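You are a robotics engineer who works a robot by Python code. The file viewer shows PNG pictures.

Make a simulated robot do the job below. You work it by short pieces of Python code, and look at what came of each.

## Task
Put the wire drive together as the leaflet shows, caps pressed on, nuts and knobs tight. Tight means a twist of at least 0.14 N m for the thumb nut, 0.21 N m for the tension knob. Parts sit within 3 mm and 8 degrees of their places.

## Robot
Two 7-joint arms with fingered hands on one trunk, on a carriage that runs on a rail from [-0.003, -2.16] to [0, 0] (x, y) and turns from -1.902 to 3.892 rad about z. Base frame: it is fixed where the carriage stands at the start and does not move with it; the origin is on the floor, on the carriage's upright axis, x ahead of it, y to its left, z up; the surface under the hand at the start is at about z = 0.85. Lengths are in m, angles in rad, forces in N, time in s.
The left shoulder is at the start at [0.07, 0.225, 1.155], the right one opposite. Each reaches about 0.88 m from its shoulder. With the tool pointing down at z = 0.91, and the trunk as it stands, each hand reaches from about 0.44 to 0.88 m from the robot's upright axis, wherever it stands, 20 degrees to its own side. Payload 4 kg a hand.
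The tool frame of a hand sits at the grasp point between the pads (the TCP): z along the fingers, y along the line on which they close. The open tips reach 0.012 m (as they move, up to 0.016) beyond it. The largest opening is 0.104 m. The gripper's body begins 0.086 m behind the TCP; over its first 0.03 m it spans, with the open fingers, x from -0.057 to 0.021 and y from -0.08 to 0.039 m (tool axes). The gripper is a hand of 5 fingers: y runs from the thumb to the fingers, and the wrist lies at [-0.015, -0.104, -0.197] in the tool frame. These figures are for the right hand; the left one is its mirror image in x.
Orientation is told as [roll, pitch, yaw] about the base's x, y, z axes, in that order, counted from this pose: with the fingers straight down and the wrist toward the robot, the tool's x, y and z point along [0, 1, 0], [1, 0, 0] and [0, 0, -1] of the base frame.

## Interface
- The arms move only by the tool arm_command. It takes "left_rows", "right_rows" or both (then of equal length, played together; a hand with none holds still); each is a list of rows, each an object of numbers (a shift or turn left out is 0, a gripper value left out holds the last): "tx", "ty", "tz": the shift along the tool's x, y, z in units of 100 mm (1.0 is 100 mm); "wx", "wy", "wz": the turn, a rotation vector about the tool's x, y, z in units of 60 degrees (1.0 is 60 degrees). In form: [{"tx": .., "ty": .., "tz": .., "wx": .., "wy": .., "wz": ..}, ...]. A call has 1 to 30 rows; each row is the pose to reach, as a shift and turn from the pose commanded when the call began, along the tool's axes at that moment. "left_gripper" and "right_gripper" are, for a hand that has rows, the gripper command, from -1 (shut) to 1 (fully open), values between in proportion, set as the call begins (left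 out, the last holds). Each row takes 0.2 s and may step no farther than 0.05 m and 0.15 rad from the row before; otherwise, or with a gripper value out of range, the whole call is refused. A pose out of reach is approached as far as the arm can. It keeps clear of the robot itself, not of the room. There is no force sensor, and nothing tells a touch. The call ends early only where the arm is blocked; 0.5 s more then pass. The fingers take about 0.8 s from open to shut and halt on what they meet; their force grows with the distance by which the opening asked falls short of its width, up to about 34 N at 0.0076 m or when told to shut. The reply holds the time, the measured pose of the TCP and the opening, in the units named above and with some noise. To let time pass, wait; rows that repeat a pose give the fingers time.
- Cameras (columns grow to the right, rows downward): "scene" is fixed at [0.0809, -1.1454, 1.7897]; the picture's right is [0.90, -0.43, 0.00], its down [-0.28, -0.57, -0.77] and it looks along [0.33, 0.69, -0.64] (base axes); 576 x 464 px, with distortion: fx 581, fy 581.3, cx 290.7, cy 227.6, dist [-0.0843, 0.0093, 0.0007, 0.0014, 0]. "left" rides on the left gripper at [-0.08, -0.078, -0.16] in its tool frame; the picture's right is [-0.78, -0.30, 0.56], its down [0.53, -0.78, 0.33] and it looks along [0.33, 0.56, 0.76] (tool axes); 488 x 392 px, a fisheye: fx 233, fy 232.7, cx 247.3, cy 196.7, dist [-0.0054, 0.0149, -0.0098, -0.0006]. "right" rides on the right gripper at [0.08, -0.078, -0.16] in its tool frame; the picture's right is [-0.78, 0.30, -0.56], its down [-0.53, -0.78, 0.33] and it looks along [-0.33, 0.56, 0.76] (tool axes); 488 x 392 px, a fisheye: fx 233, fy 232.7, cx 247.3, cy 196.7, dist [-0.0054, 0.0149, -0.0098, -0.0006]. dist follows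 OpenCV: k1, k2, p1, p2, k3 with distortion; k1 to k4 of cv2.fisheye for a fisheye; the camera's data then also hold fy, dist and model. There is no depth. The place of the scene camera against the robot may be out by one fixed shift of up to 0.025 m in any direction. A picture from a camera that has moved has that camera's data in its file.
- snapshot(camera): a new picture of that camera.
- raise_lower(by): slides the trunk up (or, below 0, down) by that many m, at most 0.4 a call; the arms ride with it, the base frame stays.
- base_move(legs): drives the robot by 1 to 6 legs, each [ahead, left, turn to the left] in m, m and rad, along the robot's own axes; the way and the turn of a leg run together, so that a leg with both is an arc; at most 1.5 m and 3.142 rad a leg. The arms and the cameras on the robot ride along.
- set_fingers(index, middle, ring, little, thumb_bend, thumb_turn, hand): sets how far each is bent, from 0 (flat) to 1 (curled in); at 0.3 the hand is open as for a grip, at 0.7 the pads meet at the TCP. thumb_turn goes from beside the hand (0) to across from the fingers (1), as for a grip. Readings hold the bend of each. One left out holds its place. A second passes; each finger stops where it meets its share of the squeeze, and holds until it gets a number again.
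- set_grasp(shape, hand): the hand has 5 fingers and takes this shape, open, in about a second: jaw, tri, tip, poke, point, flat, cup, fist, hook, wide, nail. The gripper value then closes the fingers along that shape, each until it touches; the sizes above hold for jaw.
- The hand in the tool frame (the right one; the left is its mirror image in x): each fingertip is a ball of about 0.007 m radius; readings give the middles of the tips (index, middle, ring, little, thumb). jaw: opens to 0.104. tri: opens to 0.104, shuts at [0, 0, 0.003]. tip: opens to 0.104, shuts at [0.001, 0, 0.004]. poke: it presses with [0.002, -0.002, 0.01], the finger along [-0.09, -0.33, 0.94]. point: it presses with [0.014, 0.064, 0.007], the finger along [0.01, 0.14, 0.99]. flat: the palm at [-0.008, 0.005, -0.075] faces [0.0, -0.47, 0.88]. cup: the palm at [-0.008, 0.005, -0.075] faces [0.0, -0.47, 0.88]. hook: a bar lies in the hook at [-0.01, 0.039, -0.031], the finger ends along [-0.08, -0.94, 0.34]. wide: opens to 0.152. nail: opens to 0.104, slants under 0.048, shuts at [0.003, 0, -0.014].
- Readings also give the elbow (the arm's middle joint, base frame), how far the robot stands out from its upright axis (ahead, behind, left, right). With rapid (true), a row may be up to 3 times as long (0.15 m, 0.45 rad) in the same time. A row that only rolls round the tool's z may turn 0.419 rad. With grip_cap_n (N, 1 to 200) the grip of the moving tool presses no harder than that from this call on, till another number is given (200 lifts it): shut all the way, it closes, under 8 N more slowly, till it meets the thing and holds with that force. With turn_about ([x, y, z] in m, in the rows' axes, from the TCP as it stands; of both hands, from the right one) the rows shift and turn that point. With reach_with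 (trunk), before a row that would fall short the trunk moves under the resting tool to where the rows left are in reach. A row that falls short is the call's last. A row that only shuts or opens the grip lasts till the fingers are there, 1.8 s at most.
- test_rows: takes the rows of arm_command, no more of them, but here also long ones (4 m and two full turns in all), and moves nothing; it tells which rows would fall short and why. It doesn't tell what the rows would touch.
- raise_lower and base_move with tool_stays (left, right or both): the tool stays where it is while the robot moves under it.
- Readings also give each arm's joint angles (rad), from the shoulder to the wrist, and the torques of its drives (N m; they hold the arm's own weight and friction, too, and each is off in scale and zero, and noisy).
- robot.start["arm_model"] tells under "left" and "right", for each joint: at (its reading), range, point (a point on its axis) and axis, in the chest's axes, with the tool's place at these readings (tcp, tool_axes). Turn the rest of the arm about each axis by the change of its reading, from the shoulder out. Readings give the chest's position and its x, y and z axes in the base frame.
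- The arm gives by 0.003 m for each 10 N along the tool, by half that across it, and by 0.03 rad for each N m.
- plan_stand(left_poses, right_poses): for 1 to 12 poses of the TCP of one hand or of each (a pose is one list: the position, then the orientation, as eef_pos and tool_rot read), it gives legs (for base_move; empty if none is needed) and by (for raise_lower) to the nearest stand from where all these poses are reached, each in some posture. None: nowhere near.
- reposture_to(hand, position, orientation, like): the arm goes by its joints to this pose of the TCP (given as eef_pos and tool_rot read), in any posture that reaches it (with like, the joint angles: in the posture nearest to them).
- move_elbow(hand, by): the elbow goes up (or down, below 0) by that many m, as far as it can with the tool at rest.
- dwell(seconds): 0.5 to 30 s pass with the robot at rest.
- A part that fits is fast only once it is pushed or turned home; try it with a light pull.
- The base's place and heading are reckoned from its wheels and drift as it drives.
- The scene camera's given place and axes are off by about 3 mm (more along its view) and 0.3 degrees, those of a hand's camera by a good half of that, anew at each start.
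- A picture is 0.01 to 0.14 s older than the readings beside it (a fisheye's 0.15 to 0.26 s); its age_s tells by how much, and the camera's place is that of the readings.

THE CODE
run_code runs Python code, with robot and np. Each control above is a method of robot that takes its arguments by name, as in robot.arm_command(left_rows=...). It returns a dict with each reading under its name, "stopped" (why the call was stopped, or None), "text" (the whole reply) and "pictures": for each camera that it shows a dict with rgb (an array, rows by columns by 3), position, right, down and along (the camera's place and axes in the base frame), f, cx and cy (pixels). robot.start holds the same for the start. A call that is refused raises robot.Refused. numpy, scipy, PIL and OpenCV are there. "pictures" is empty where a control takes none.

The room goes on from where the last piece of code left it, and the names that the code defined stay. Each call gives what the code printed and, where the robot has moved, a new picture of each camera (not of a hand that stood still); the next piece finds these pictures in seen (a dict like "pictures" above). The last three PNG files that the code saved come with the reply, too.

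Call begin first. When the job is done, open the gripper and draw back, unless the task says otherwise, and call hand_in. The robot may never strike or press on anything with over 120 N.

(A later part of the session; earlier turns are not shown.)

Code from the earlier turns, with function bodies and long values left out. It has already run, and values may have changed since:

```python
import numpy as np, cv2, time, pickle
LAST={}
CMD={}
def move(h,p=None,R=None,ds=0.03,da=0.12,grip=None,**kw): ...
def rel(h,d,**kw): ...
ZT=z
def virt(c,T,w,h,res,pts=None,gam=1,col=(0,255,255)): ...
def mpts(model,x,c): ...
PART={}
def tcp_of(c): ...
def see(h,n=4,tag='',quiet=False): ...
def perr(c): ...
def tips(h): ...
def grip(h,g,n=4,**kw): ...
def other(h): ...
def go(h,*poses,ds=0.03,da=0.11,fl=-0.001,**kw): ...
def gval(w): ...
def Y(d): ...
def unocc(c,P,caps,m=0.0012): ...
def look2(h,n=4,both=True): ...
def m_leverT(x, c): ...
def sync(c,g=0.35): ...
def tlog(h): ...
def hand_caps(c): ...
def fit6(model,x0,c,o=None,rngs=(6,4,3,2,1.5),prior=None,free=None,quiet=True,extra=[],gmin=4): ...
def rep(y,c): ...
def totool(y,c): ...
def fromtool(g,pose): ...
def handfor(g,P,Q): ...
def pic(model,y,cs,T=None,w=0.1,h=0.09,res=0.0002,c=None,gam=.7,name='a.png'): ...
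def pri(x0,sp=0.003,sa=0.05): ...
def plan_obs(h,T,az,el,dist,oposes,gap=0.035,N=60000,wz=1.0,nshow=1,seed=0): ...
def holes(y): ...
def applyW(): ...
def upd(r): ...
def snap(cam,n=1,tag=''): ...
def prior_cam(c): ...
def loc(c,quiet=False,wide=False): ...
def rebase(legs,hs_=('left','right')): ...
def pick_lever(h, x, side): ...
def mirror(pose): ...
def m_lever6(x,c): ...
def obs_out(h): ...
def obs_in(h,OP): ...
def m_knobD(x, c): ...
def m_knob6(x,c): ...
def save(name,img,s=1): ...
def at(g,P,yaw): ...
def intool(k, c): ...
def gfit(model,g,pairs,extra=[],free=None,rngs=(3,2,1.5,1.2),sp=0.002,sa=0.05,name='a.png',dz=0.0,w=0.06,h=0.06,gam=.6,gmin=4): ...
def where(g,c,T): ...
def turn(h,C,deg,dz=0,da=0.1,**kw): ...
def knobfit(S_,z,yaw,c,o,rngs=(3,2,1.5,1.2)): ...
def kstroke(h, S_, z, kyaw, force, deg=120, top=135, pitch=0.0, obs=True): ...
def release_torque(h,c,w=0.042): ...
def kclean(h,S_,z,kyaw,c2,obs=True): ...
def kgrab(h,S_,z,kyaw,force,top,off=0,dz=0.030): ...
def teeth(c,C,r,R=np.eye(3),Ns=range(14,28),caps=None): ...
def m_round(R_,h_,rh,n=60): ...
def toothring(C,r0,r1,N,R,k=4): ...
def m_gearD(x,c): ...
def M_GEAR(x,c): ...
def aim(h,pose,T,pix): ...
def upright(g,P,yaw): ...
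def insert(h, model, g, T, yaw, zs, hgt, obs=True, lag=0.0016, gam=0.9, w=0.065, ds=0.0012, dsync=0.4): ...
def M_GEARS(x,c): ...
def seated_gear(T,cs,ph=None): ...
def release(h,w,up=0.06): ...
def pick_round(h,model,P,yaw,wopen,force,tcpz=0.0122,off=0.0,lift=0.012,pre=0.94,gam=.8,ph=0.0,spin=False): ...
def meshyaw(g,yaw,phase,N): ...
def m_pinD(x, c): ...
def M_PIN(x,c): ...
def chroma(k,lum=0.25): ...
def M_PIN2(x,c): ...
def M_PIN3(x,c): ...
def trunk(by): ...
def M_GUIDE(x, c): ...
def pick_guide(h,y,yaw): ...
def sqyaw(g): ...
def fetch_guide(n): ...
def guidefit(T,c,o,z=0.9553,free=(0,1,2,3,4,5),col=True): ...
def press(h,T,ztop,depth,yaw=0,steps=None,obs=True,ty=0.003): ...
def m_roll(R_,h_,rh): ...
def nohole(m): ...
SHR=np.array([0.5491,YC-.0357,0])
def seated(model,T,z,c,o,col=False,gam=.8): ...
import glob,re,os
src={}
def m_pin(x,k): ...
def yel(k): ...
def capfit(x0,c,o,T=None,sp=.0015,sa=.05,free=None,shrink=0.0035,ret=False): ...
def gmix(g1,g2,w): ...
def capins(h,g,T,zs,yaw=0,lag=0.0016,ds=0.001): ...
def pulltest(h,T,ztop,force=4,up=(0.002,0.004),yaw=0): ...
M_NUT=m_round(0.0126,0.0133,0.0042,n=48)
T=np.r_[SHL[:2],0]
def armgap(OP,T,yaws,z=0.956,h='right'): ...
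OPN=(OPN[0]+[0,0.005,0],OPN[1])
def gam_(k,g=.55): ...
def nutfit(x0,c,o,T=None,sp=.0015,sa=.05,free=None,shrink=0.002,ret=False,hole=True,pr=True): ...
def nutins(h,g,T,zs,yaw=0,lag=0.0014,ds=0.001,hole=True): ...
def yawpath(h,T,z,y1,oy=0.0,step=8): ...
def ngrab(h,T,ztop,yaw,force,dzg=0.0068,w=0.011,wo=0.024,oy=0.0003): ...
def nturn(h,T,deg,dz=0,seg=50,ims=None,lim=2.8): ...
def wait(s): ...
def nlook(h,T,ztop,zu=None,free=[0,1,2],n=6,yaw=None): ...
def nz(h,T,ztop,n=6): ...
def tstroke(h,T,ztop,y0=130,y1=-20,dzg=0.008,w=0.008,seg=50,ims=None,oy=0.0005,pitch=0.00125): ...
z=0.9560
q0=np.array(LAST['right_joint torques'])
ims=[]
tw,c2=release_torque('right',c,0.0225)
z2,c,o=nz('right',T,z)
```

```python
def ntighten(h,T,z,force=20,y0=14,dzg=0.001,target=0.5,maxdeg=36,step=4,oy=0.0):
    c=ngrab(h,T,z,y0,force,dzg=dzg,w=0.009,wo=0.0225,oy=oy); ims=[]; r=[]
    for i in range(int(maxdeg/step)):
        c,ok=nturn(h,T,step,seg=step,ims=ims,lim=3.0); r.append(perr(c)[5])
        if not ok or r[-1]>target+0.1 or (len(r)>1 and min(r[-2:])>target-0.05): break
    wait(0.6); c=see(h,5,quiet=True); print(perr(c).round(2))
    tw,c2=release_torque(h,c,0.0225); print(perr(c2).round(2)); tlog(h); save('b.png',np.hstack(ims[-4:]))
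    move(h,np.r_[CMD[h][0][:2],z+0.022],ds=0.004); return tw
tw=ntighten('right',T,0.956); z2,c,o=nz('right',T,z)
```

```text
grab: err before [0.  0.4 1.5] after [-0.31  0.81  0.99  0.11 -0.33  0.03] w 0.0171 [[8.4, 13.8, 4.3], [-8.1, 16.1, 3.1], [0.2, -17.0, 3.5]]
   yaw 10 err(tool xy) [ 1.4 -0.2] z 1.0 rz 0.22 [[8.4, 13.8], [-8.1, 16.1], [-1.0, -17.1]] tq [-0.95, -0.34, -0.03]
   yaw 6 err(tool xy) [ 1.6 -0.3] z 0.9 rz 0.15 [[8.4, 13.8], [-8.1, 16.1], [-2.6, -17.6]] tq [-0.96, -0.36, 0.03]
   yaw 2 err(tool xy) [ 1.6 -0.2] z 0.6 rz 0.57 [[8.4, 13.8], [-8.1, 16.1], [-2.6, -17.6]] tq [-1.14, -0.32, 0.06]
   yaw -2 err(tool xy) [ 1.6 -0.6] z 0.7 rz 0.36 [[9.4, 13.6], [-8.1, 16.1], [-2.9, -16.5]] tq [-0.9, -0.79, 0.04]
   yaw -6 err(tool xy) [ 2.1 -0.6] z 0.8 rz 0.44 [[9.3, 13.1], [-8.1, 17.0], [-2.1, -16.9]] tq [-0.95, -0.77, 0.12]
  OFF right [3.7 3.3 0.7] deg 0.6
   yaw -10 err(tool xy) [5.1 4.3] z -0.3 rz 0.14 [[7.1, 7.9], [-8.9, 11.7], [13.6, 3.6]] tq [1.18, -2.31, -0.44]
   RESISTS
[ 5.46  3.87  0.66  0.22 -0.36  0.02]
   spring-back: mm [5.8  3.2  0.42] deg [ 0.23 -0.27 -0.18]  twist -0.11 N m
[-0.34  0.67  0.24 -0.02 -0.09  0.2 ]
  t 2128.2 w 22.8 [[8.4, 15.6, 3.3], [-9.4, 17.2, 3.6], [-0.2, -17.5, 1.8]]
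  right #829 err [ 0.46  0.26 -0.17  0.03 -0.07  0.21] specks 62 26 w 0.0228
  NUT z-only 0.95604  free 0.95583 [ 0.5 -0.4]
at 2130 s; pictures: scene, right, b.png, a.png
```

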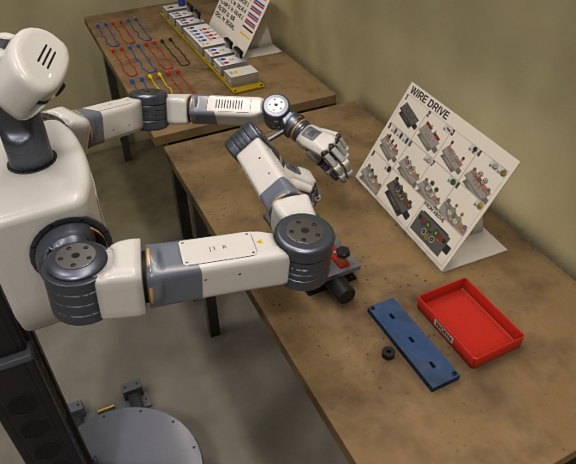

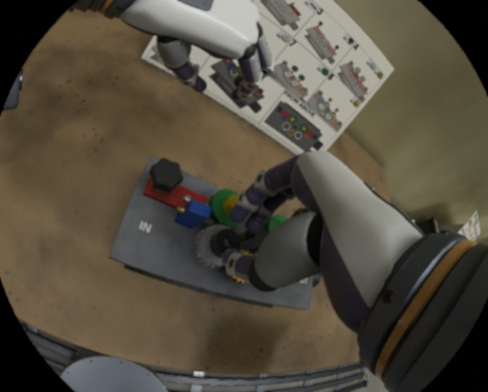

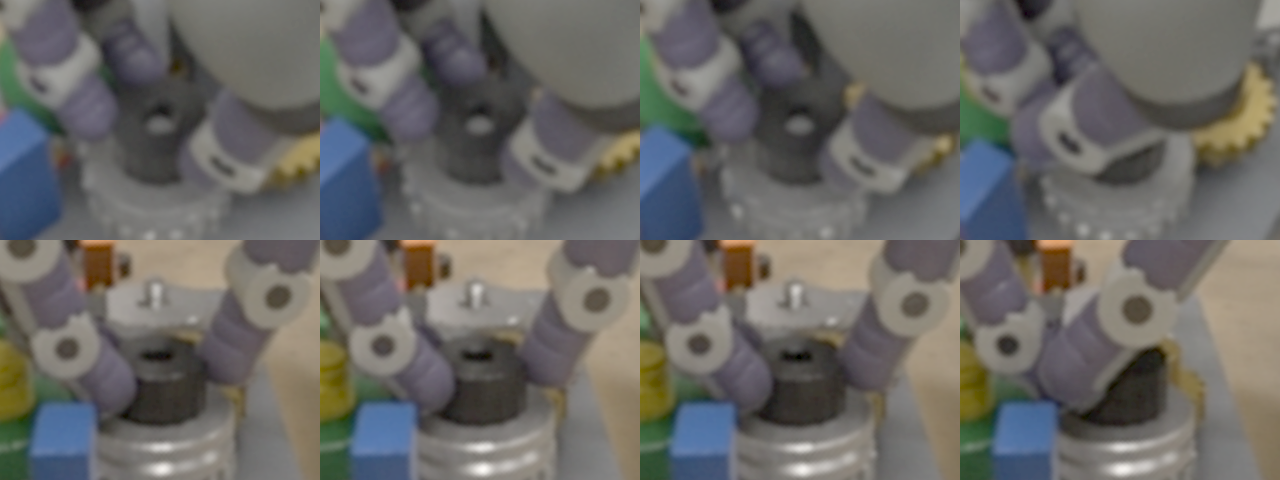

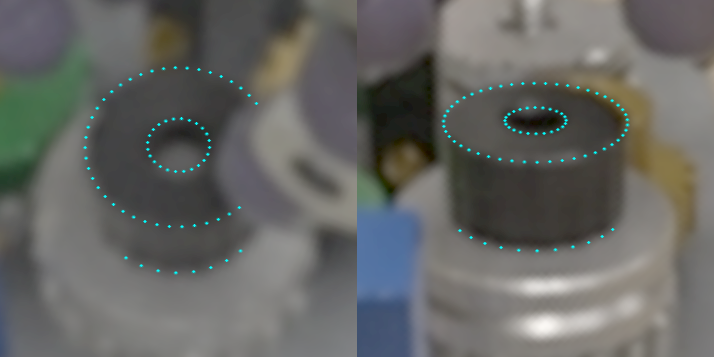

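```python
def nfinal(h,T,z,force=26,y0=10,deg=13,dzg=0.0008,ox=-0.0008,oy=0.0):
    Tb=T+Y(y0)[:,0]*ox
    c=ngrab(h,Tb,z,y0,force,dzg=dzg,w=0.009,wo=0.0225,oy=oy); ims=[]
    turn(h,T,-deg,da=0.06); wait(0.6); c=see(h,5,quiet=True); print('  held',perr(c).round(2)); tlog(h); o=see(other(h),2,quiet=True)
    tw,c2=release_torque(h,c,0.0225); print('  free',perr(c2).round(2))
    (p,R),(p2,R2)=tcp_of(c),tcp_of(c2); F=(p-p2)[:2]/0.00015; r=p[:2]-T[:2]; print('  side force',F.round(1),' twist about the nut axis %.2f'%(tw+r[0]*F[1]-r[1]*F[0]))
    save('b.png',np.hstack([virt(k,T+[0,0,0.955],0.08,0.06,0.0002,gam=.5) for k in(c,o)]))
    move(h,np.r_[CMD[h][0][:2],z+0.022],ds=0.004); return tw
TN=T+[0.0003,-0.0002,0]
tw=nfinal('right',TN,0.956); z2,c,o=nz('right',T,z)
```

```text
grab: err before [-0.2  0.6  1.5] after [-0.38  0.71  0.86  0.15 -0.14 -0.04] w 0.0145 [[10.1, 14.1, 4.0], [-10.0, 13.9, 3.2], [0.0, -17.0, 3.7]]
  held [-0.22  1.34  1.27  0.08 -0.14 -0.02]
  t 2138.0 w 13.8 [[9.9, 12.5, 4.4], [-7.8, 15.6, 4.4], [-2.4, -16.9, 3.0]]
   spring-back: mm [0.21 1.37 1.18] deg [-0.04 -0.13  0.2 ]  twist 0.12 N m
  free [-0.43 -0.03  0.09  0.11 -0.01 -0.22]
  side force [1.4 9.1]  twist about the nut axis 0.11
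  right #837 err [-0.65 -0.17  0.03  0.09 -0.06 -0.19] specks 65 27 w 0.0232
  NUT z-only 0.95593  free 0.95575 [ 0.46 -0.3 ]
at 2142 s; pictures: scene, right, b.png, a.png
```

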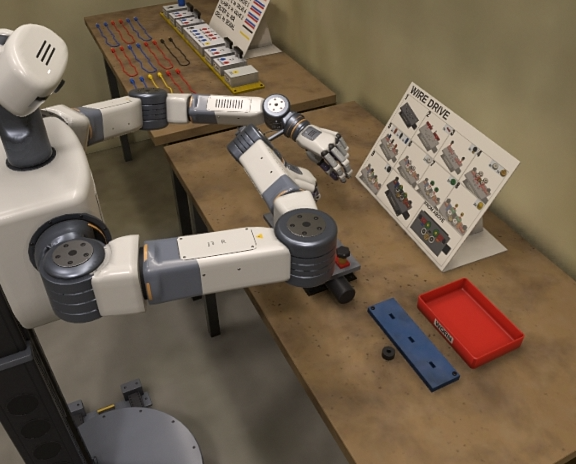

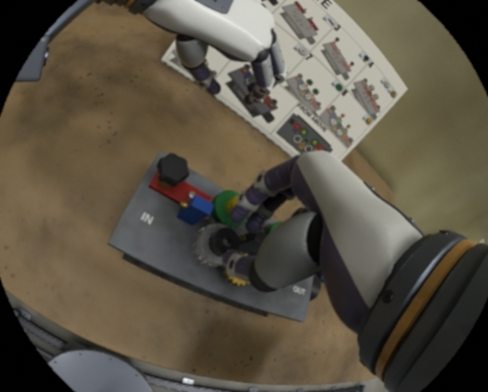

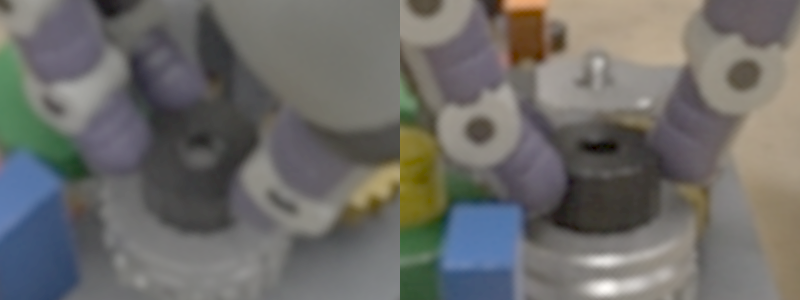

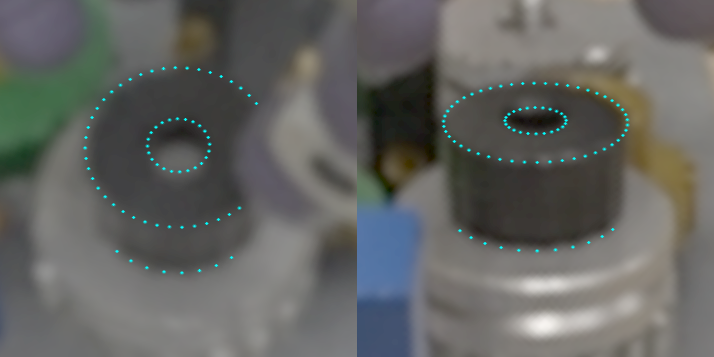

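```python
def nfinal2(h,T,z,force=18,y0=12,degs=(12,6,6,4,4),dzg=0.002,ox=0,oy=-0.0003,tlim=-0.0028):
    Tb=T+Y(y0)[:,0]*ox
    c=ngrab(h,Tb,z,y0,force,dzg=dzg,w=0.009,wo=0.0225,oy=oy); ims=[]
    for d in degs:
        c,ok=nturn(h,T,d,seg=d,lim=3.0)
        if not ok or tips(h)[4,0]*(1 if h=='right' else -1)<tlim: break
    wait(0.6); c=see(h,5,quiet=True); print('  held',perr(c).round(2)); tlog(h); o=see(other(h),2,quiet=True)
    tw,c2=release_torque(h,c,0.0225); print('  free',perr(c2).round(2))
    (p,R),(p2,R2)=tcp_of(c),tcp_of(c2); F=(p-p2)[:2]/0.00015; r=p[:2]-T[:2]; print('  side force',F.round(1),' twist about the nut axis %.2f'%(tw+r[0]*F[1]-r[1]*F[0]))
    save('b.png',np.hstack([virt(k,T+[0,0,0.955],0.08,0.06,0.0002,gam=.5) for k in(c,o)]))
    move(h,np.r_[CMD[h][0][:2],z+0.022],ds=0.004); return tw
tw=nfinal2('right',T,0.956); z2,c,o=nz('right',T,z)
```

```text
grab: err before [ 0.1 -0.   0.5] after [-0.6  -0.1  -0.03 -0.1  -0.17 -0.21] w 0.0156 [[8.7, 15.9, 4.1], [-8.9, 16.2, 3.6], [1.4, -16.1, 3.4]]
   yaw 0 err(tool xy) [ 1.1 -0.7] z -0.1 rz 0.43 [[9.9, 13.8], [-8.8, 16.9], [-3.2, -16.0]] tq [-1.22, -0.28, 0.08]
  held [-0.6   0.69 -0.09  0.25 -0.07  0.51]
  t 2148.8 w 14.7 [[9.9, 13.8, 4.5], [-8.8, 16.9, 4.1], [-2.2, -16.4, 3.2]]
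   spring-back: mm [-0.56  0.46  0.12] deg [-0.01 -0.04  0.27]  twist 0.15 N m
  free [-0.04  0.24 -0.22  0.26 -0.03  0.25]
  side force [-3.7  3. ]  twist about the nut axis 0.15
  right #846 err [ 0.02  0.3  -0.87  0.22 -0.03  0.24] specks 65 29 w 0.0223
  NUT z-only 0.95587  free 0.95590 [ 0.38 -0.11]
at 2153 s; pictures: scene, right, b.png, a.png
```

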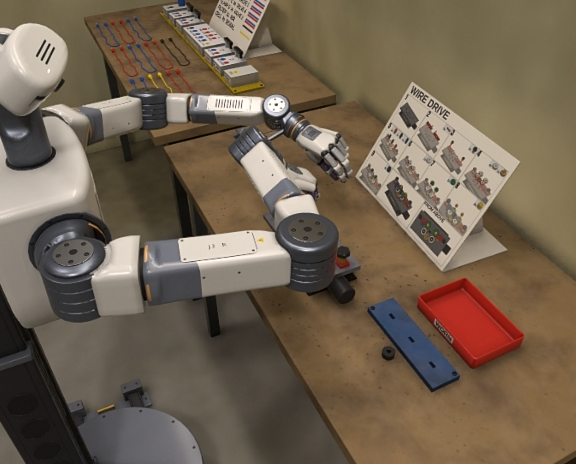

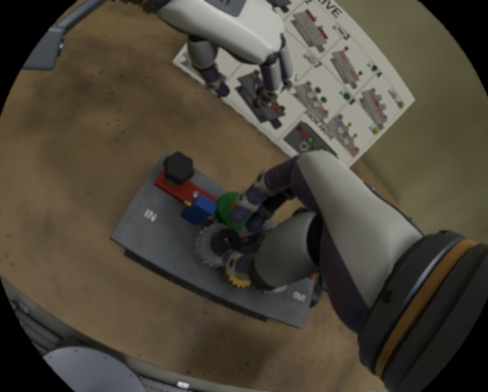

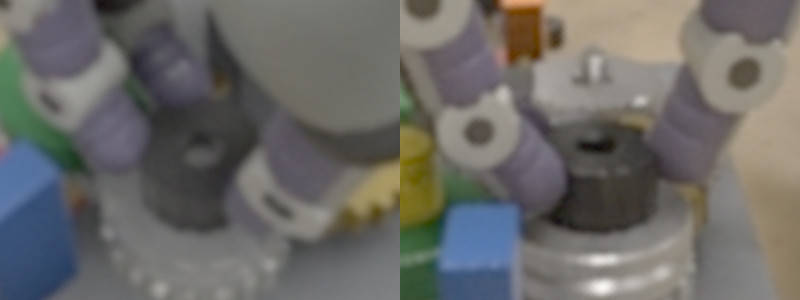

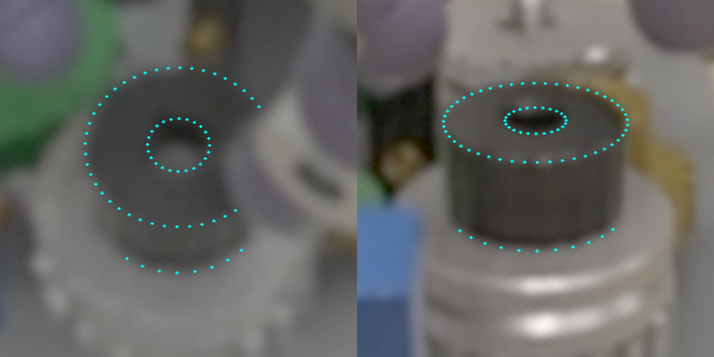

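```python
tw=nfinal2('right',T,0.956,force=26,degs=(19,),dzg=0.0018,tlim=-0.01); z2,c,o=nz('right',T,z)
```

```text
grab: err before [-0.3  0.1  0.7] after [-0.81 -0.51  0.28  0.07 -0.08 -0.14] w 0.0166 [[10.2, 15.9, 4.3], [-9.0, 16.1, 3.5], [0.5, -16.0, 3.3]]
  OFF right [-0.3  3.6 -0.2] deg 0.3
   yaw -7 err(tool xy) [ 2.  -0.8] z 0.3 rz 0.24 [[8.7, 14.1], [-6.7, 16.7], [-4.4, -15.9]] tq [-0.99, -0.69, 0.06]
   RESISTS
  held [-0.52  1.71  0.26  0.03  0.29  0.34]
  t 2159.8 w 16.1 [[8.7, 14.1, 3.2], [-6.7, 16.7, 4.0], [-4.7, -15.5, 1.8]]
   spring-back: mm [-0.35  1.4  -0.02] deg [ 0.08 -0.03  0.39]  twist 0.23 N m
  free [-0.17  0.31  0.28 -0.04  0.32 -0.05]
  side force [-2.3  9.3]  twist about the nut axis 0.22
  right #855 err [-0.21  0.53  0.01 -0.04  0.33 -0.04] specks 63 27 w 0.023
  NUT z-only 0.95604  free 0.95594 [ 0.37 -0.39]
at 2164 s; pictures: scene, right, b.png, a.png
```

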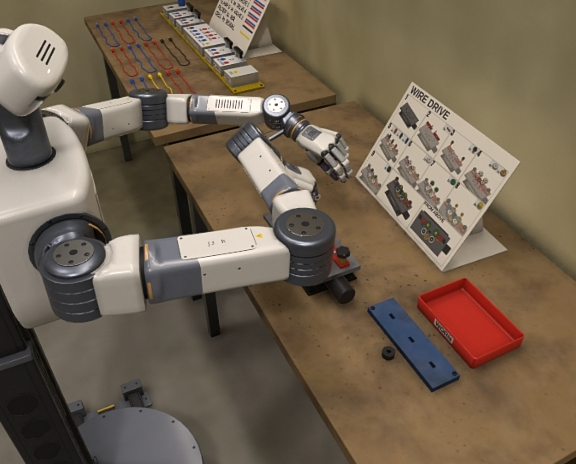

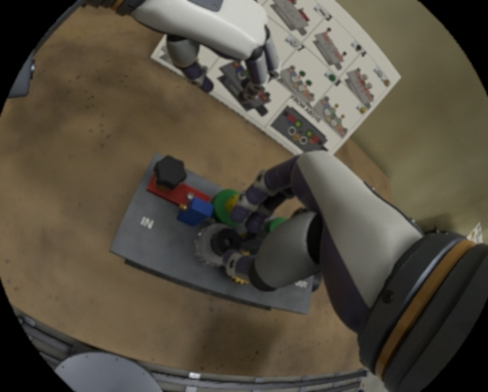

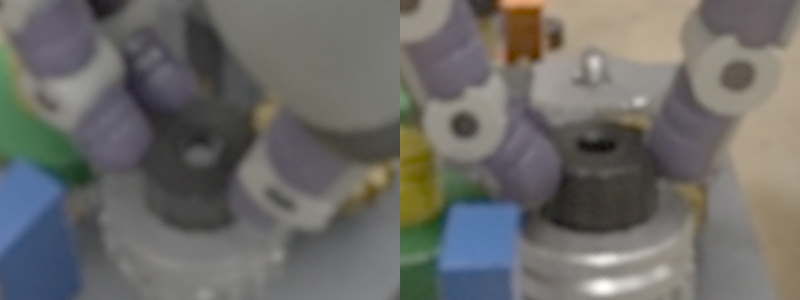

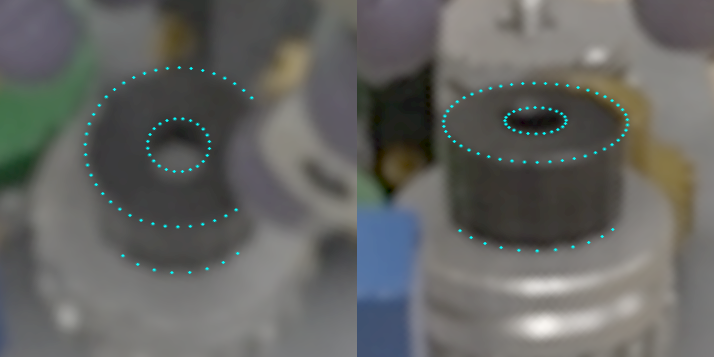

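```python
rel('right',[0,0,0.03],ds=0.01)
P=PART['nut2']
go('right',([0.56,-0.35,1.03],Y(30)),(np.r_[P[:2],1.0],Y(80)))
grip('right',gval(0.04),n=1)
move('right',np.r_[P[:2],0.935],ds=0.015)
c,_=look2('right',6,both=False)
y=fit6(M_NUT,np.r_[P[:3],0,0,0],c,free=[0,1],rngs=(3,2,1.5)); print(y)
print(src.get('plane'))
pts=np.array([[P[0]+dx,P[1]+dy,ZT+0.008] for dx in(0.02,0.03,0.04) for dy in np.arange(-0.04,0.041,0.02)])
save('a.png',virt(c,y[:3],0.14,0.12,0.0002,np.r_[pts,mpts(M_NUT,y,c)],gam=.6))
```

```text
right #857 err [ 0.03  0.54  0.12 -0.03  0.   -0.15] specks 42  w 0.0401
[ 0.5748 -0.5744  0.8627  0.      0.      0.    ]
(c, x, y, z, w, h, res)
at 2171 s; pictures: scene, right, a.png
```

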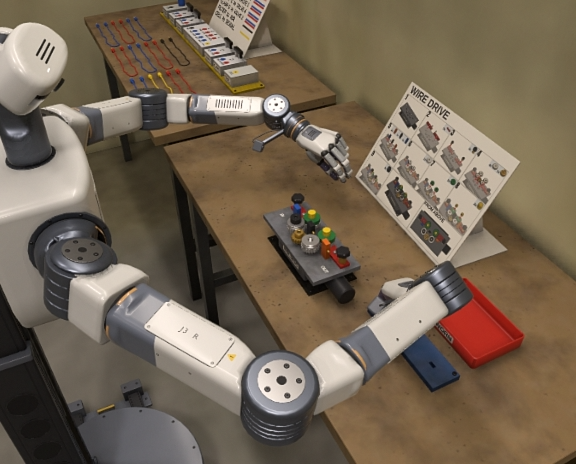

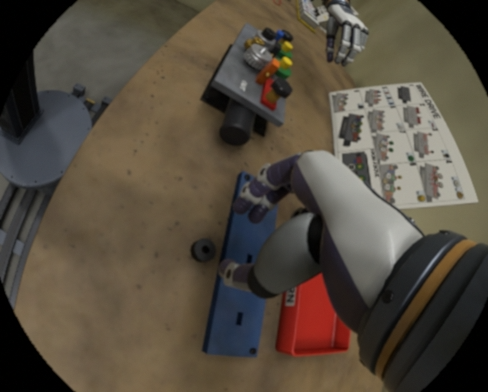

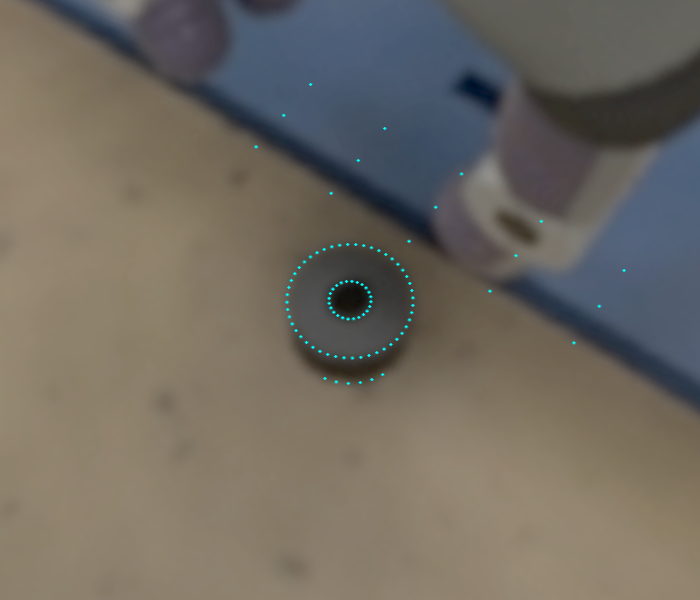

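```python
rel('right',[0,0,0.065],ds=0.015)
PART['nut2'][:3]=[0.5748,-0.5748,0.8632]
g,c=pick_round('right',M_NUT,PART['nut2'],92,0.038,10,tcpz=0.0138,gam=.5,off=-0.0005)
rel('right',[0,0,0.13],ds=0.015); print((g[0]*1e3).round(1))
```

```text
right #858 err [ 0.26  1.06 -0.15 -0.    0.02  0.07] specks 33  w 0.0382
  found [-0.1475  0.3356]
  t 2182.0 w 18.1 [[7.6, 15.9, 4.6], [-9.4, 15.2, 4.0], [-0.5, -17.8, 2.7]]
  right #859 err [-0.14  0.03  1.07  0.02 -0.01  0.02] specks 30  w 0.0181
  part [ 0.5743 -0.5748  0.8632] up deg [0. 0.] yaw 0.0 in tool [0.25 0.35 1.82]
  right #860 err [ 0.55 -0.57  0.16 -0.   -0.    0.01] specks 33  w 0.0177
  t 2184.4 w 17.7 [[8.7, 15.0, 4.2], [-9.4, 15.2, 4.0], [-0.1, -17.6, 2.9]]
  part [ 0.5749 -0.5753  0.8743] up deg [0. 0.] yaw -0.0 in tool [0.39 0.46 1.82]
[0.4 0.5 1.8]
at 2187 s; pictures: scene, right, b.png
```

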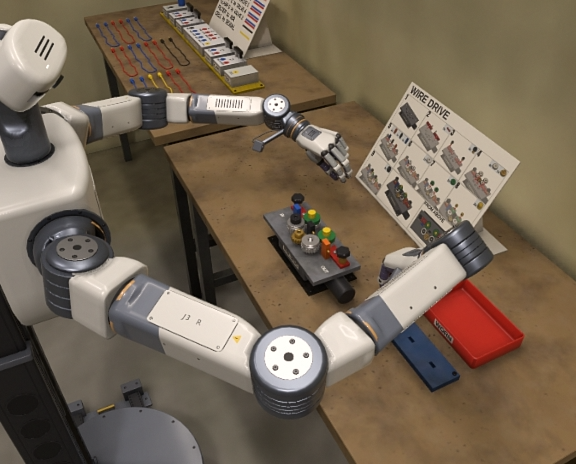

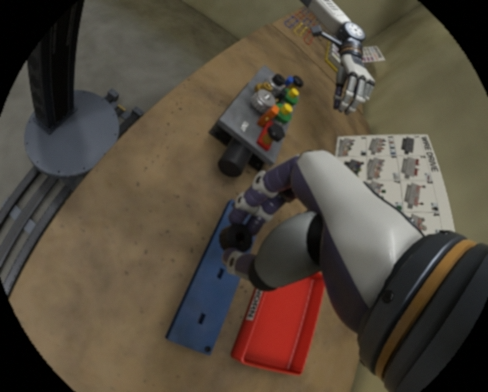

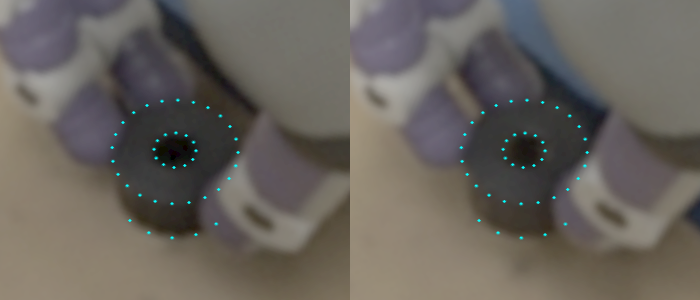

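```python
T=np.r_[SHR[:2],0]
OPN2=(OPN[0]+[0,-0.068,0.002],OPN[1])
go('left',OPN2)
go('right',([0.56,-0.40,1.03],Y(40)),(T+[0,0,1.02],Y(0)),(T+[0,0,1.0],Y(0)))
print(armgap(OPN2,T,(0,-20,0,30,60,90,110,130),z=0.965))
move('right',T+[0,0,0.978],ds=0.008)
c,o=look2('right',6); sync(c,.6)
y=nutfit(fromtool(g,tcp_of(c)),c,o,T); g=totool(y,c); print(g[0]*1e3,np.degrees(g[1][:2,2])); os.replace('a.png','b.png')
y,c,o=nutins('right',g,T,(0.957,),ds=0.003); g=gmix(g,totool(y,c),.5); sync(c,.6)
y,c,o=nutins('right',g,T,(0.953,),ds=0.002)
```

```text
(np.float64(0.0), [(0, np.float64(0.056), np.float64(0.0)), (-20, np.float64(0.063), np.float64(0.0)), (0, np.float64(0.056), np.float64(0.0)), (30, np.float64(0.051), np.float64(0.0)), (60, np.float64(0.046), np.float64(0.0)), (90, np.float64(0.056), np.float64(0.0)), (110, np.float64(0.056), np.float64(0.0)), (130, np.float64(0.057), np.float64(0.0))])
  right #861 err [-0.07 -0.76  0.36 -0.12  0.17 -0.1 ] specks 76 31 w 0.0192
   nut top 0.9777 under 0.9644 dxy [-0.62  0.  ] top dxy [-0.71  0.23] tilt [-0.4  1. ]
[ 0.9878 -0.6402  0.6799] [ 0.8483 -0.5265]
  right #863 err [ 0.24  0.17  0.13  0.2  -0.16 -0.09] specks 78 28 w 0.0193
   nut top 0.9703 under 0.9570 dxy [ 0.3  -0.16] top dxy [ 0.39 -0.24] tilt [ 0.4 -0.3]
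     cmd under 0.9570 in tool [ 0.57 -0.49  0.77] [0.7 0. ]
  right #865 err [ 0.58  0.02 -0.37  0.27  0.16 -0.09] specks 74 29 w 0.0193
   nut top 0.9656 under 0.9523 dxy [ 0.56 -0.49] top dxy [ 0.53 -0.4 ] tilt [-0.1  0.4]
     cmd under 0.9530 in tool [ 0.36 -0.61  1.04] [ 1.5 -0.5]
at 2197 s; pictures: scene, right, left, b.png, a.png
```

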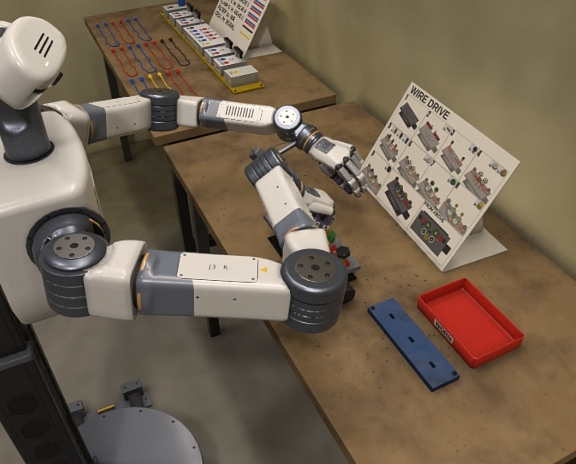

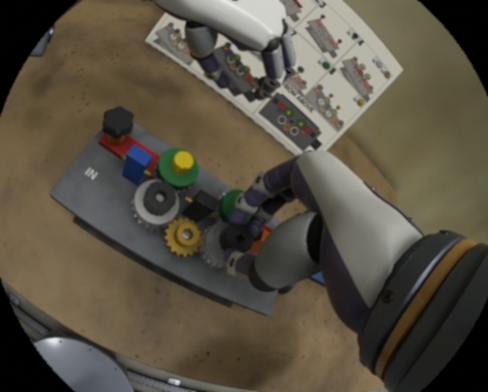

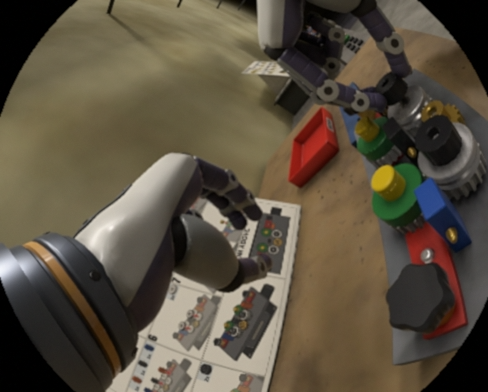

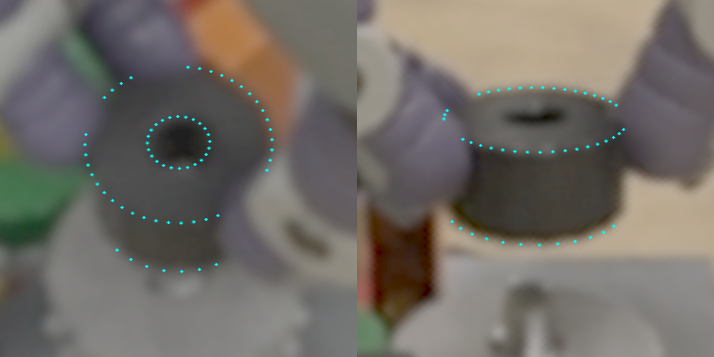

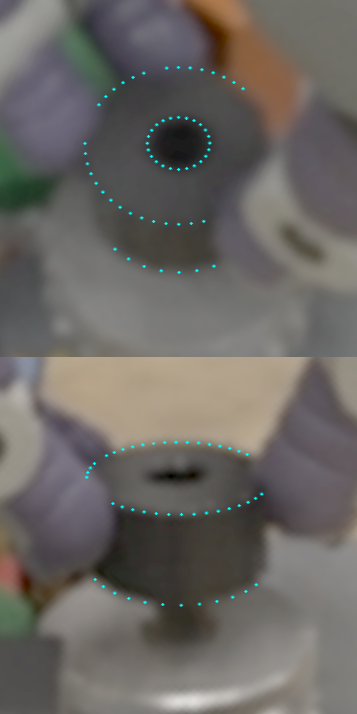

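```python
g=gmix(g,totool(y,c),.5); sync(c,.6)
y,c,o=nutins('right',g,T+[0.0002,-0.0001,0],(0.9505,0.9485,0.9465,0.9450),ds=0.001,lag=0.0014); tlog('right')
```

```text
right #867 err [ 0.34 -0.12 -0.02 -0.06  0.05 -0.1 ] specks 76 27 w 0.0193
   nut top 0.9637 under 0.9504 dxy [ 0.54 -0.21] top dxy [ 0.59 -0.19] tilt [0.2 0.1]
     cmd under 0.9505 in tool [ 0.5  -0.34  0.92] [ 1.1 -0.2]
  right #869 err [-0.11  0.22 -0.33 -0.1   0.   -0.09] specks 71 29 w 0.0187
   nut top 0.9609 under 0.9476 dxy [-0.03 -0.82] top dxy [-0.21 -0.48] tilt [-0.8  1.5]
     cmd under 0.9485 in tool [-0.14 -0.69  1.47] [ 2.5 -1.2]
  right #871 err [-0.07  0.25  1.29 -0.09 -0.02 -0.1 ] specks 72 31 w 0.0187
   nut top 0.9611 under 0.9478 dxy [ 0.07 -0.53] top dxy [-0.06 -0.33] tilt [-0.6  0.9]
     cmd under 0.9465 in tool [-0.   -0.58  0.84] [ 1.9 -1. ]
  right #873 err [ 0.04  0.29  2.14 -0.03 -0.14 -0.1 ] specks 71 29 w 0.0188
   nut top 0.9611 under 0.9478 dxy [ 0.36 -0.34] top dxy [ 0.11 -0.03] tilt [-1.   1.4]
     cmd under 0.9450 in tool [ 0.27 -0.52  0.22] [ 2.5 -1.3]
   BLOCKED
  t 2202.2 w 18.8 [[8.1, 14.7, 2.9], [-8.8, 14.0, 3.4], [-1.0, -17.6, 2.8]]
at 2202 s; pictures: scene, right, a.png
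```

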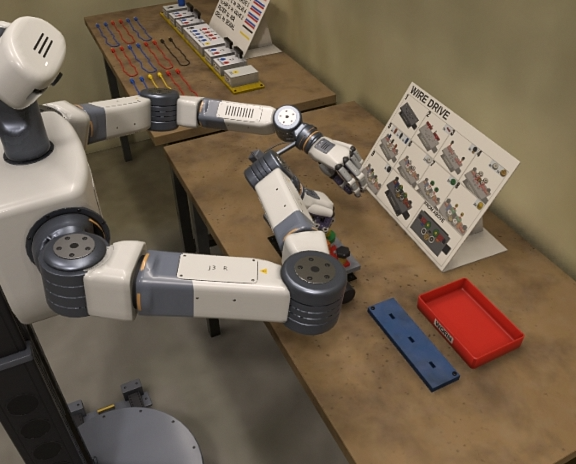

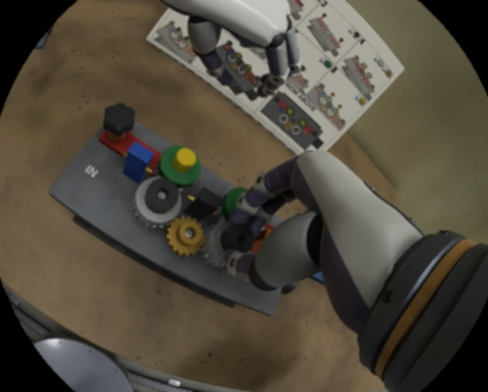

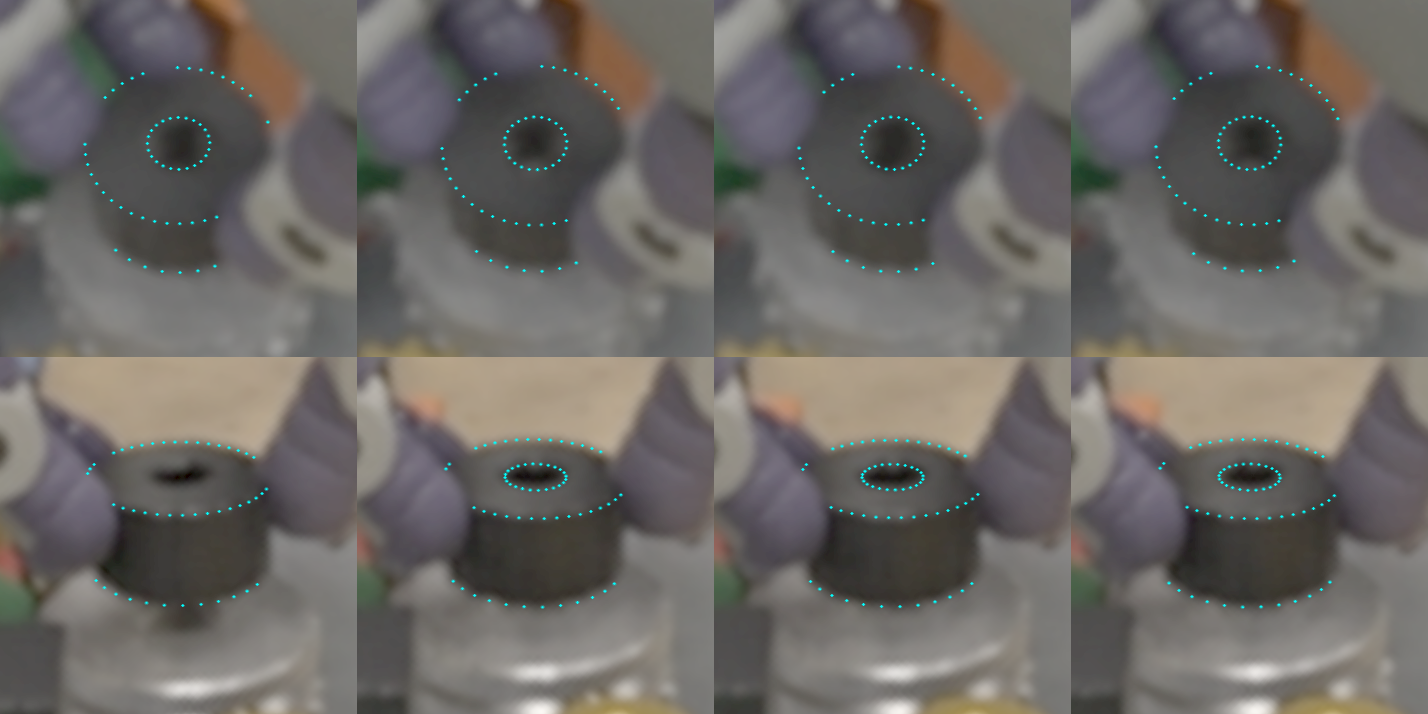

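```python
rel('right',[0,0,0.0008],ds=0.001)
c,ok=nturn('right',T,20,seg=10)
rel('right',[0,0,0.001],ds=0.001)
grip('right',gval(0.024),n=2); move('right',np.r_[CMD['right'][0][:2],0.961+0.022],ds=0.004)
z,c,o=nz('right',T,0.961); ZH2=[z]
for i in range(3):
    ims=[]; ok=tstroke('right',T,z,ims=ims,dzg=0.009,seg=75,pitch=0.001); save('b.png',np.hstack(ims)); z,c,o=nz('right',T,z-0.0003); ZH2.append(z)
    if not ok: break
print(np.diff(ZH2)*1e3)
```

```text
yaw -10 err(tool xy) [ 0.5 -0.1] z 1.3 rz 0.12 [[8.1, 14.7], [-9.0, 15.4], [-1.0, -17.6]] tq [-0.29, 0.04, 0.02]
   yaw -20 err(tool xy) [-0.  -0.1] z 1.4 rz 0.27 [[8.1, 14.7], [-9.0, 15.4], [-1.0, -17.6]] tq [-0.25, -0.26, -0.08]
  right #877 err [-0.19 -0.17  0.41  0.02 -0.31  0.23] specks 59 31 w 0.0244
  NUT z-only 0.96102  free 0.96084 [ 0.54 -0.5 ]
  OFF right [-0.5 -0.   3.7] deg 0.5
   yaw 55 err(tool xy) [ 0.3 -0.5] z 2.6 rz 0.19 [[7.9, 10.7], [-9.2, 11.0], [1.3, -11.7]] tq [-0.39, 0.32, -0.08]
  OFF right [ 1.6 -1.2  4.4] deg 0.6
   yaw -20 err(tool xy) [0.3 0.7] z 2.8 rz 0.24 [[7.9, 10.7], [-8.7, 12.7], [0.4, -12.0]] tq [-0.09, -0.17, -0.04]
  right #884 err [ 0.3  -0.19 -0.08  0.02 -0.02  0.18] specks 59 29 w 0.0064
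  NUT z-only 0.96070  free 0.96033 [ 0.76 -0.66]
   yaw 55 err(tool xy) [0.4 0.4] z 3.3 rz 0.25 [[7.9, 10.7], [-8.1, 12.8], [0.4, -12.0]] tq [-0.42, -0.1, -0.07]
   yaw -20 err(tool xy) [0.1 1. ] z 2.8 rz -0.00 [[7.9, 10.7], [-9.4, 10.7], [0.4, -12.0]] tq [-0.14, -0.36, -0.06]
  right #891 err [-0.52 -1.46 -0.03  0.27 -0.06 -0.08] specks 60 29 w 0.0065
  NUT z-only 0.96030  free 0.95982 [ 0.31 -1.09]
   yaw 55 err(tool xy) [0.8 1.1] z 2.9 rz 0.15 [[7.9, 10.7], [-9.7, 12.1], [-0.2, -13.1]] tq [-0.39, -0.01, -0.06]
   yaw -20 err(tool xy) [0.1 1. ] z 2.6 rz -0.06 [[7.9, 10.7], [-9.2, 10.6], [-0.8, -12.2]] tq [0.29, 0.32, -0.01]
  right #898 err [-0.09 -0.37  0.27  0.16 -0.05 -0.05] specks 57 28 w 0.0064
  NUT z-only 0.95978  free 0.95935 [ 0.45 -0.77]
[-0.3215 -0.4047 -0.5146]
at 2259 s; pictures: scene, right, b.png, a.png
```

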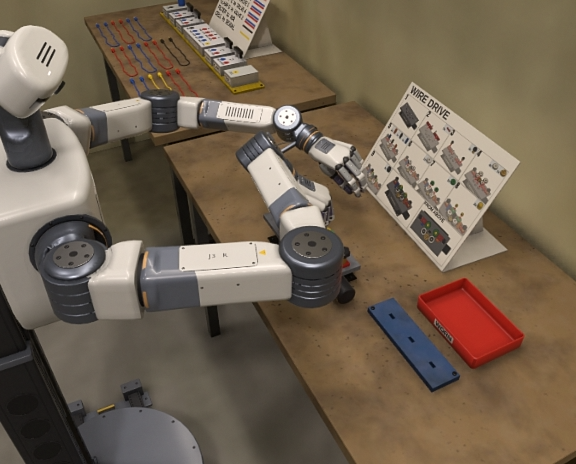

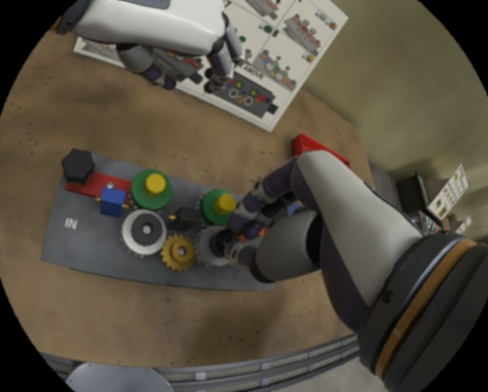

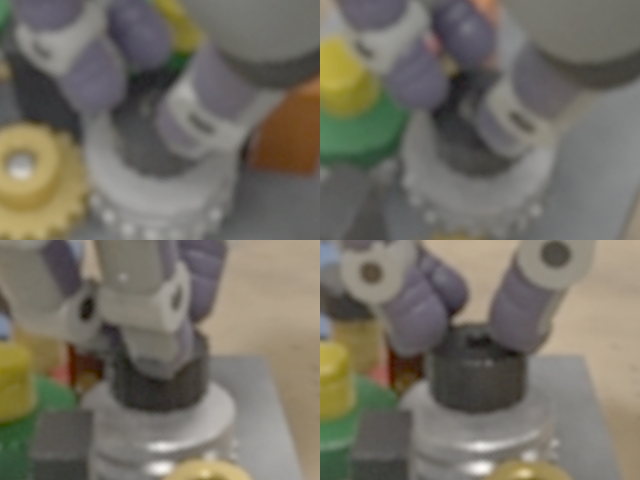

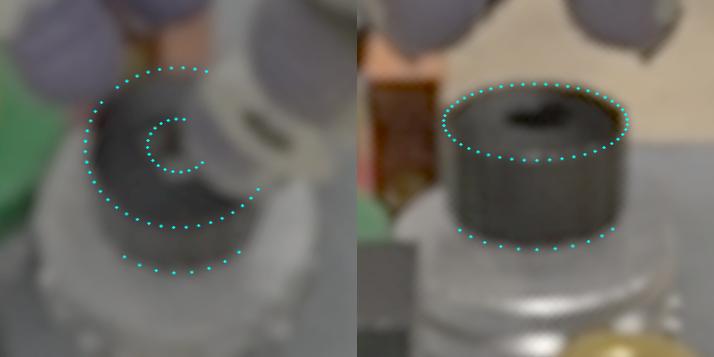

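```python
for i in range(12):
    ims=[]; ok=tstroke('right',T,z,ims=ims,dzg=0.009,seg=75 if z>0.9568 else 38,pitch=0.001); save('b.png',np.hstack(ims)); z,c,o=nz('right',T,z-0.0003); ZH2.append(z)
    if not ok or (z<0.9566 and ZH2[-2]-ZH2[-1]<0.00015): break
print(np.diff(ZH2)*1e3)
```

```text
yaw 55 err(tool xy) [0.9 0.5] z 2.7 rz 0.01 [[7.9, 10.7], [-9.3, 10.6], [-0.8, -12.2]] tq [-0.54, -0.06, -0.05]
  OFF right [ 0.9 -0.2  3.5] deg 0.5
   yaw -20 err(tool xy) [-0.   1.2] z 3.1 rz 0.16 [[7.9, 10.7], [-9.3, 10.6], [-0.8, -12.2]] tq [-0.03, -0.54, -0.13]
  right #905 err [ 0.22 -0.93 -0.08  0.01  0.06  0.13] specks 59 29 w 0.0069
  NUT z-only 0.95944  free 0.95912 [ 0.7  -0.48]
  OFF right [0.7 0.4 3.5] deg 0.6
   yaw 55 err(tool xy) [0.4 1.6] z 3.0 rz 0.05 [[7.9, 10.7], [-8.0, 12.3], [-0.7, -13.0]] tq [-0.39, -0.36, -0.04]
   yaw -20 err(tool xy) [0.2 0.8] z 3.0 rz 0.08 [[8.4, 10.4], [-8.1, 11.6], [0.0, -12.3]] tq [0.0, -0.32, -0.09]
  right #912 err [ 0.07 -0.82 -0.07  0.29  0.05  0.11] specks 61 28 w 0.0091
  NUT z-only 0.95903  free 0.95874 [-0.01 -0.9 ]
   yaw 55 err(tool xy) [1.1 0.9] z 2.2 rz 0.17 [[8.4, 10.4], [-9.0, 11.2], [0.0, -12.3]] tq [-0.23, -0.2, -0.05]
   yaw -20 err(tool xy) [-0.2  0.8] z 2.8 rz 0.14 [[8.4, 10.4], [-9.0, 10.1], [0.0, -12.3]] tq [0.27, -0.2, -0.07]
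  right #919 err [-0.25 -1.1  -0.58 -0.12  0.22  0.13] specks 58 28 w 0.0077
  NUT z-only 0.95856  free 0.95803 [ 0.24 -1.14]
  OFF right [-0.3  0.5  4.3] deg 0.6
   yaw 55 err(tool xy) [0.8 0.6] z 3.2 rz -0.18 [[8.4, 10.4], [-8.9, 11.0], [0.0, -12.3]] tq [-0.29, -0.06, -0.03]
  OFF right [0.4 0.1 3.8] deg 0.3
   yaw -20 err(tool xy) [-0.2  0.5] z 3.0 rz -0.02 [[8.4, 10.4], [-8.9, 11.0], [0.0, -12.3]] tq [-0.01, -0.18, -0.05]
  right #926 err [-1.13 -1.01 -0.26  0.22  0.13 -0.06] specks 58 28 w 0.0079
  NUT z-only 0.95801  free 0.95773 [-0.08 -0.89]
  OFF right [0.5 1.1 3.3] deg 0.4
   yaw 55 err(tool xy) [-0.8  0.6] z 3.0 rz 0.01 [[8.4, 10.4], [-7.9, 11.0], [0.0, -12.3]] tq [-0.23, 0.14, 0.04]
  OFF right [ 1.1 -1.3  3.8] deg 0.5
   yaw -20 err(tool xy) [-0.3  0.9] z 2.7 rz -0.15 [[8.4, 10.4], [-9.6, 10.9], [0.0, -12.3]] tq [-0.1, -0.14, -0.06]
  right #933 err [-0.07 -1.63 -0.22  0.12 -0.06 -0.13] specks 59 27 w 0.0077
  NUT z-only 0.95770  free 0.95694 [ 0.2  -0.87]
   yaw 55 err(tool xy) [0.5 1. ] z 2.7 rz 0.46 [[8.4, 10.4], [-8.8, 11.1], [0.4, -13.2]] tq [-0.42, 0.16, -0.02]
   yaw -20 err(tool xy) [-1.2  1.4] z 2.5 rz -0.02 [[8.4, 10.4], [-8.5, 9.9], [-0.1, -12.4]] tq [-0.25, 0.29, 0.05]
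  right #940 err [ 0.09 -0.68  0.1   0.1   0.02  0.03] specks 60 28 w 0.0079
  NUT z-only 0.95730  free 0.95666 [ 0.34 -0.94]
   yaw 55 err(tool xy) [-0.4 -0.9] z 1.0 rz 0.17 [[7.6, 10.5], [-8.6, 6.6], [-0.6, -10.7]] tq [-0.13, 0.91, -0.03]
   yaw -20 err(tool xy) [-0.3  0.4] z 2.0 rz 0.08 [[8.8, 12.4], [-8.7, 9.2], [-1.3, -10.8]] tq [-0.37, -0.22, -0.01]
  right #947 err [ 0.16 -0.22 -0.07  0.02  0.21  0.17] specks 61 28 w 0.0073
  NUT z-only 0.95693  free 0.95671 [ 0.06 -0.72]
  OFF right [-1.1  1.9  3.4] deg 0.4
   yaw 55 err(tool xy) [1.3 0.8] z 3.1 rz 0.28 [[9.1, 11.0], [-9.4, 11.4], [0.5, -12.5]] tq [-0.35, -0.25, -0.08]
   yaw -20 err(tool xy) [-0.7  0.4] z 2.6 rz 0.35 [[9.1, 11.0], [-9.4, 11.4], [0.5, -12.5]] tq [-0.18, 0.01, -0.06]
  right #954 err [-0.09 -0.81  0.01  0.22  0.07  0.35] specks 57 28 w 0.0078
  NUT z-only 0.95631  free 0.95566 [ 0.3  -1.12]
   yaw 93 err(tool xy) [1.4 0.8] z 3.3 rz 0.46 [[9.1, 11.0], [-9.3, 12.6], [0.5, -12.5]] tq [-0.56, 0.3, -0.04]
   yaw 55 err(tool xy) [1.  0.5] z 2.9 rz 0.44 [[9.1, 11.0], [-8.8, 11.0], [0.5, -12.5]] tq [-0.59, -0.08, -0.08]
   yaw 17 err(tool xy) [-1.4  0.4] z 2.3 rz 0.20 [[9.1, 11.8], [-8.8, 10.1], [0.5, -12.5]] tq [0.08, 0.5, 0.0]
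   yaw -20 err(tool xy) [0.1 0.8] z 3.3 rz 0.08 [[9.1, 11.3], [-8.3, 11.4], [0.5, -12.5]] tq [0.16, -0.22, -0.08]
  right #965 err [-0.36 -0.18  0.25 -0.05  0.27  0.05] specks 61 29 w 0.0082
  NUT z-only 0.95638  free 0.95555 [ 0.61 -0.83]
[-0.3215 -0.4047 -0.5146 -0.3428 -0.4082 -0.4739 -0.5496 -0.3046 -0.4039 -0.3706 -0.6133  0.0616]
at 2405 s; pictures: scene, right, b.png, a.png
```

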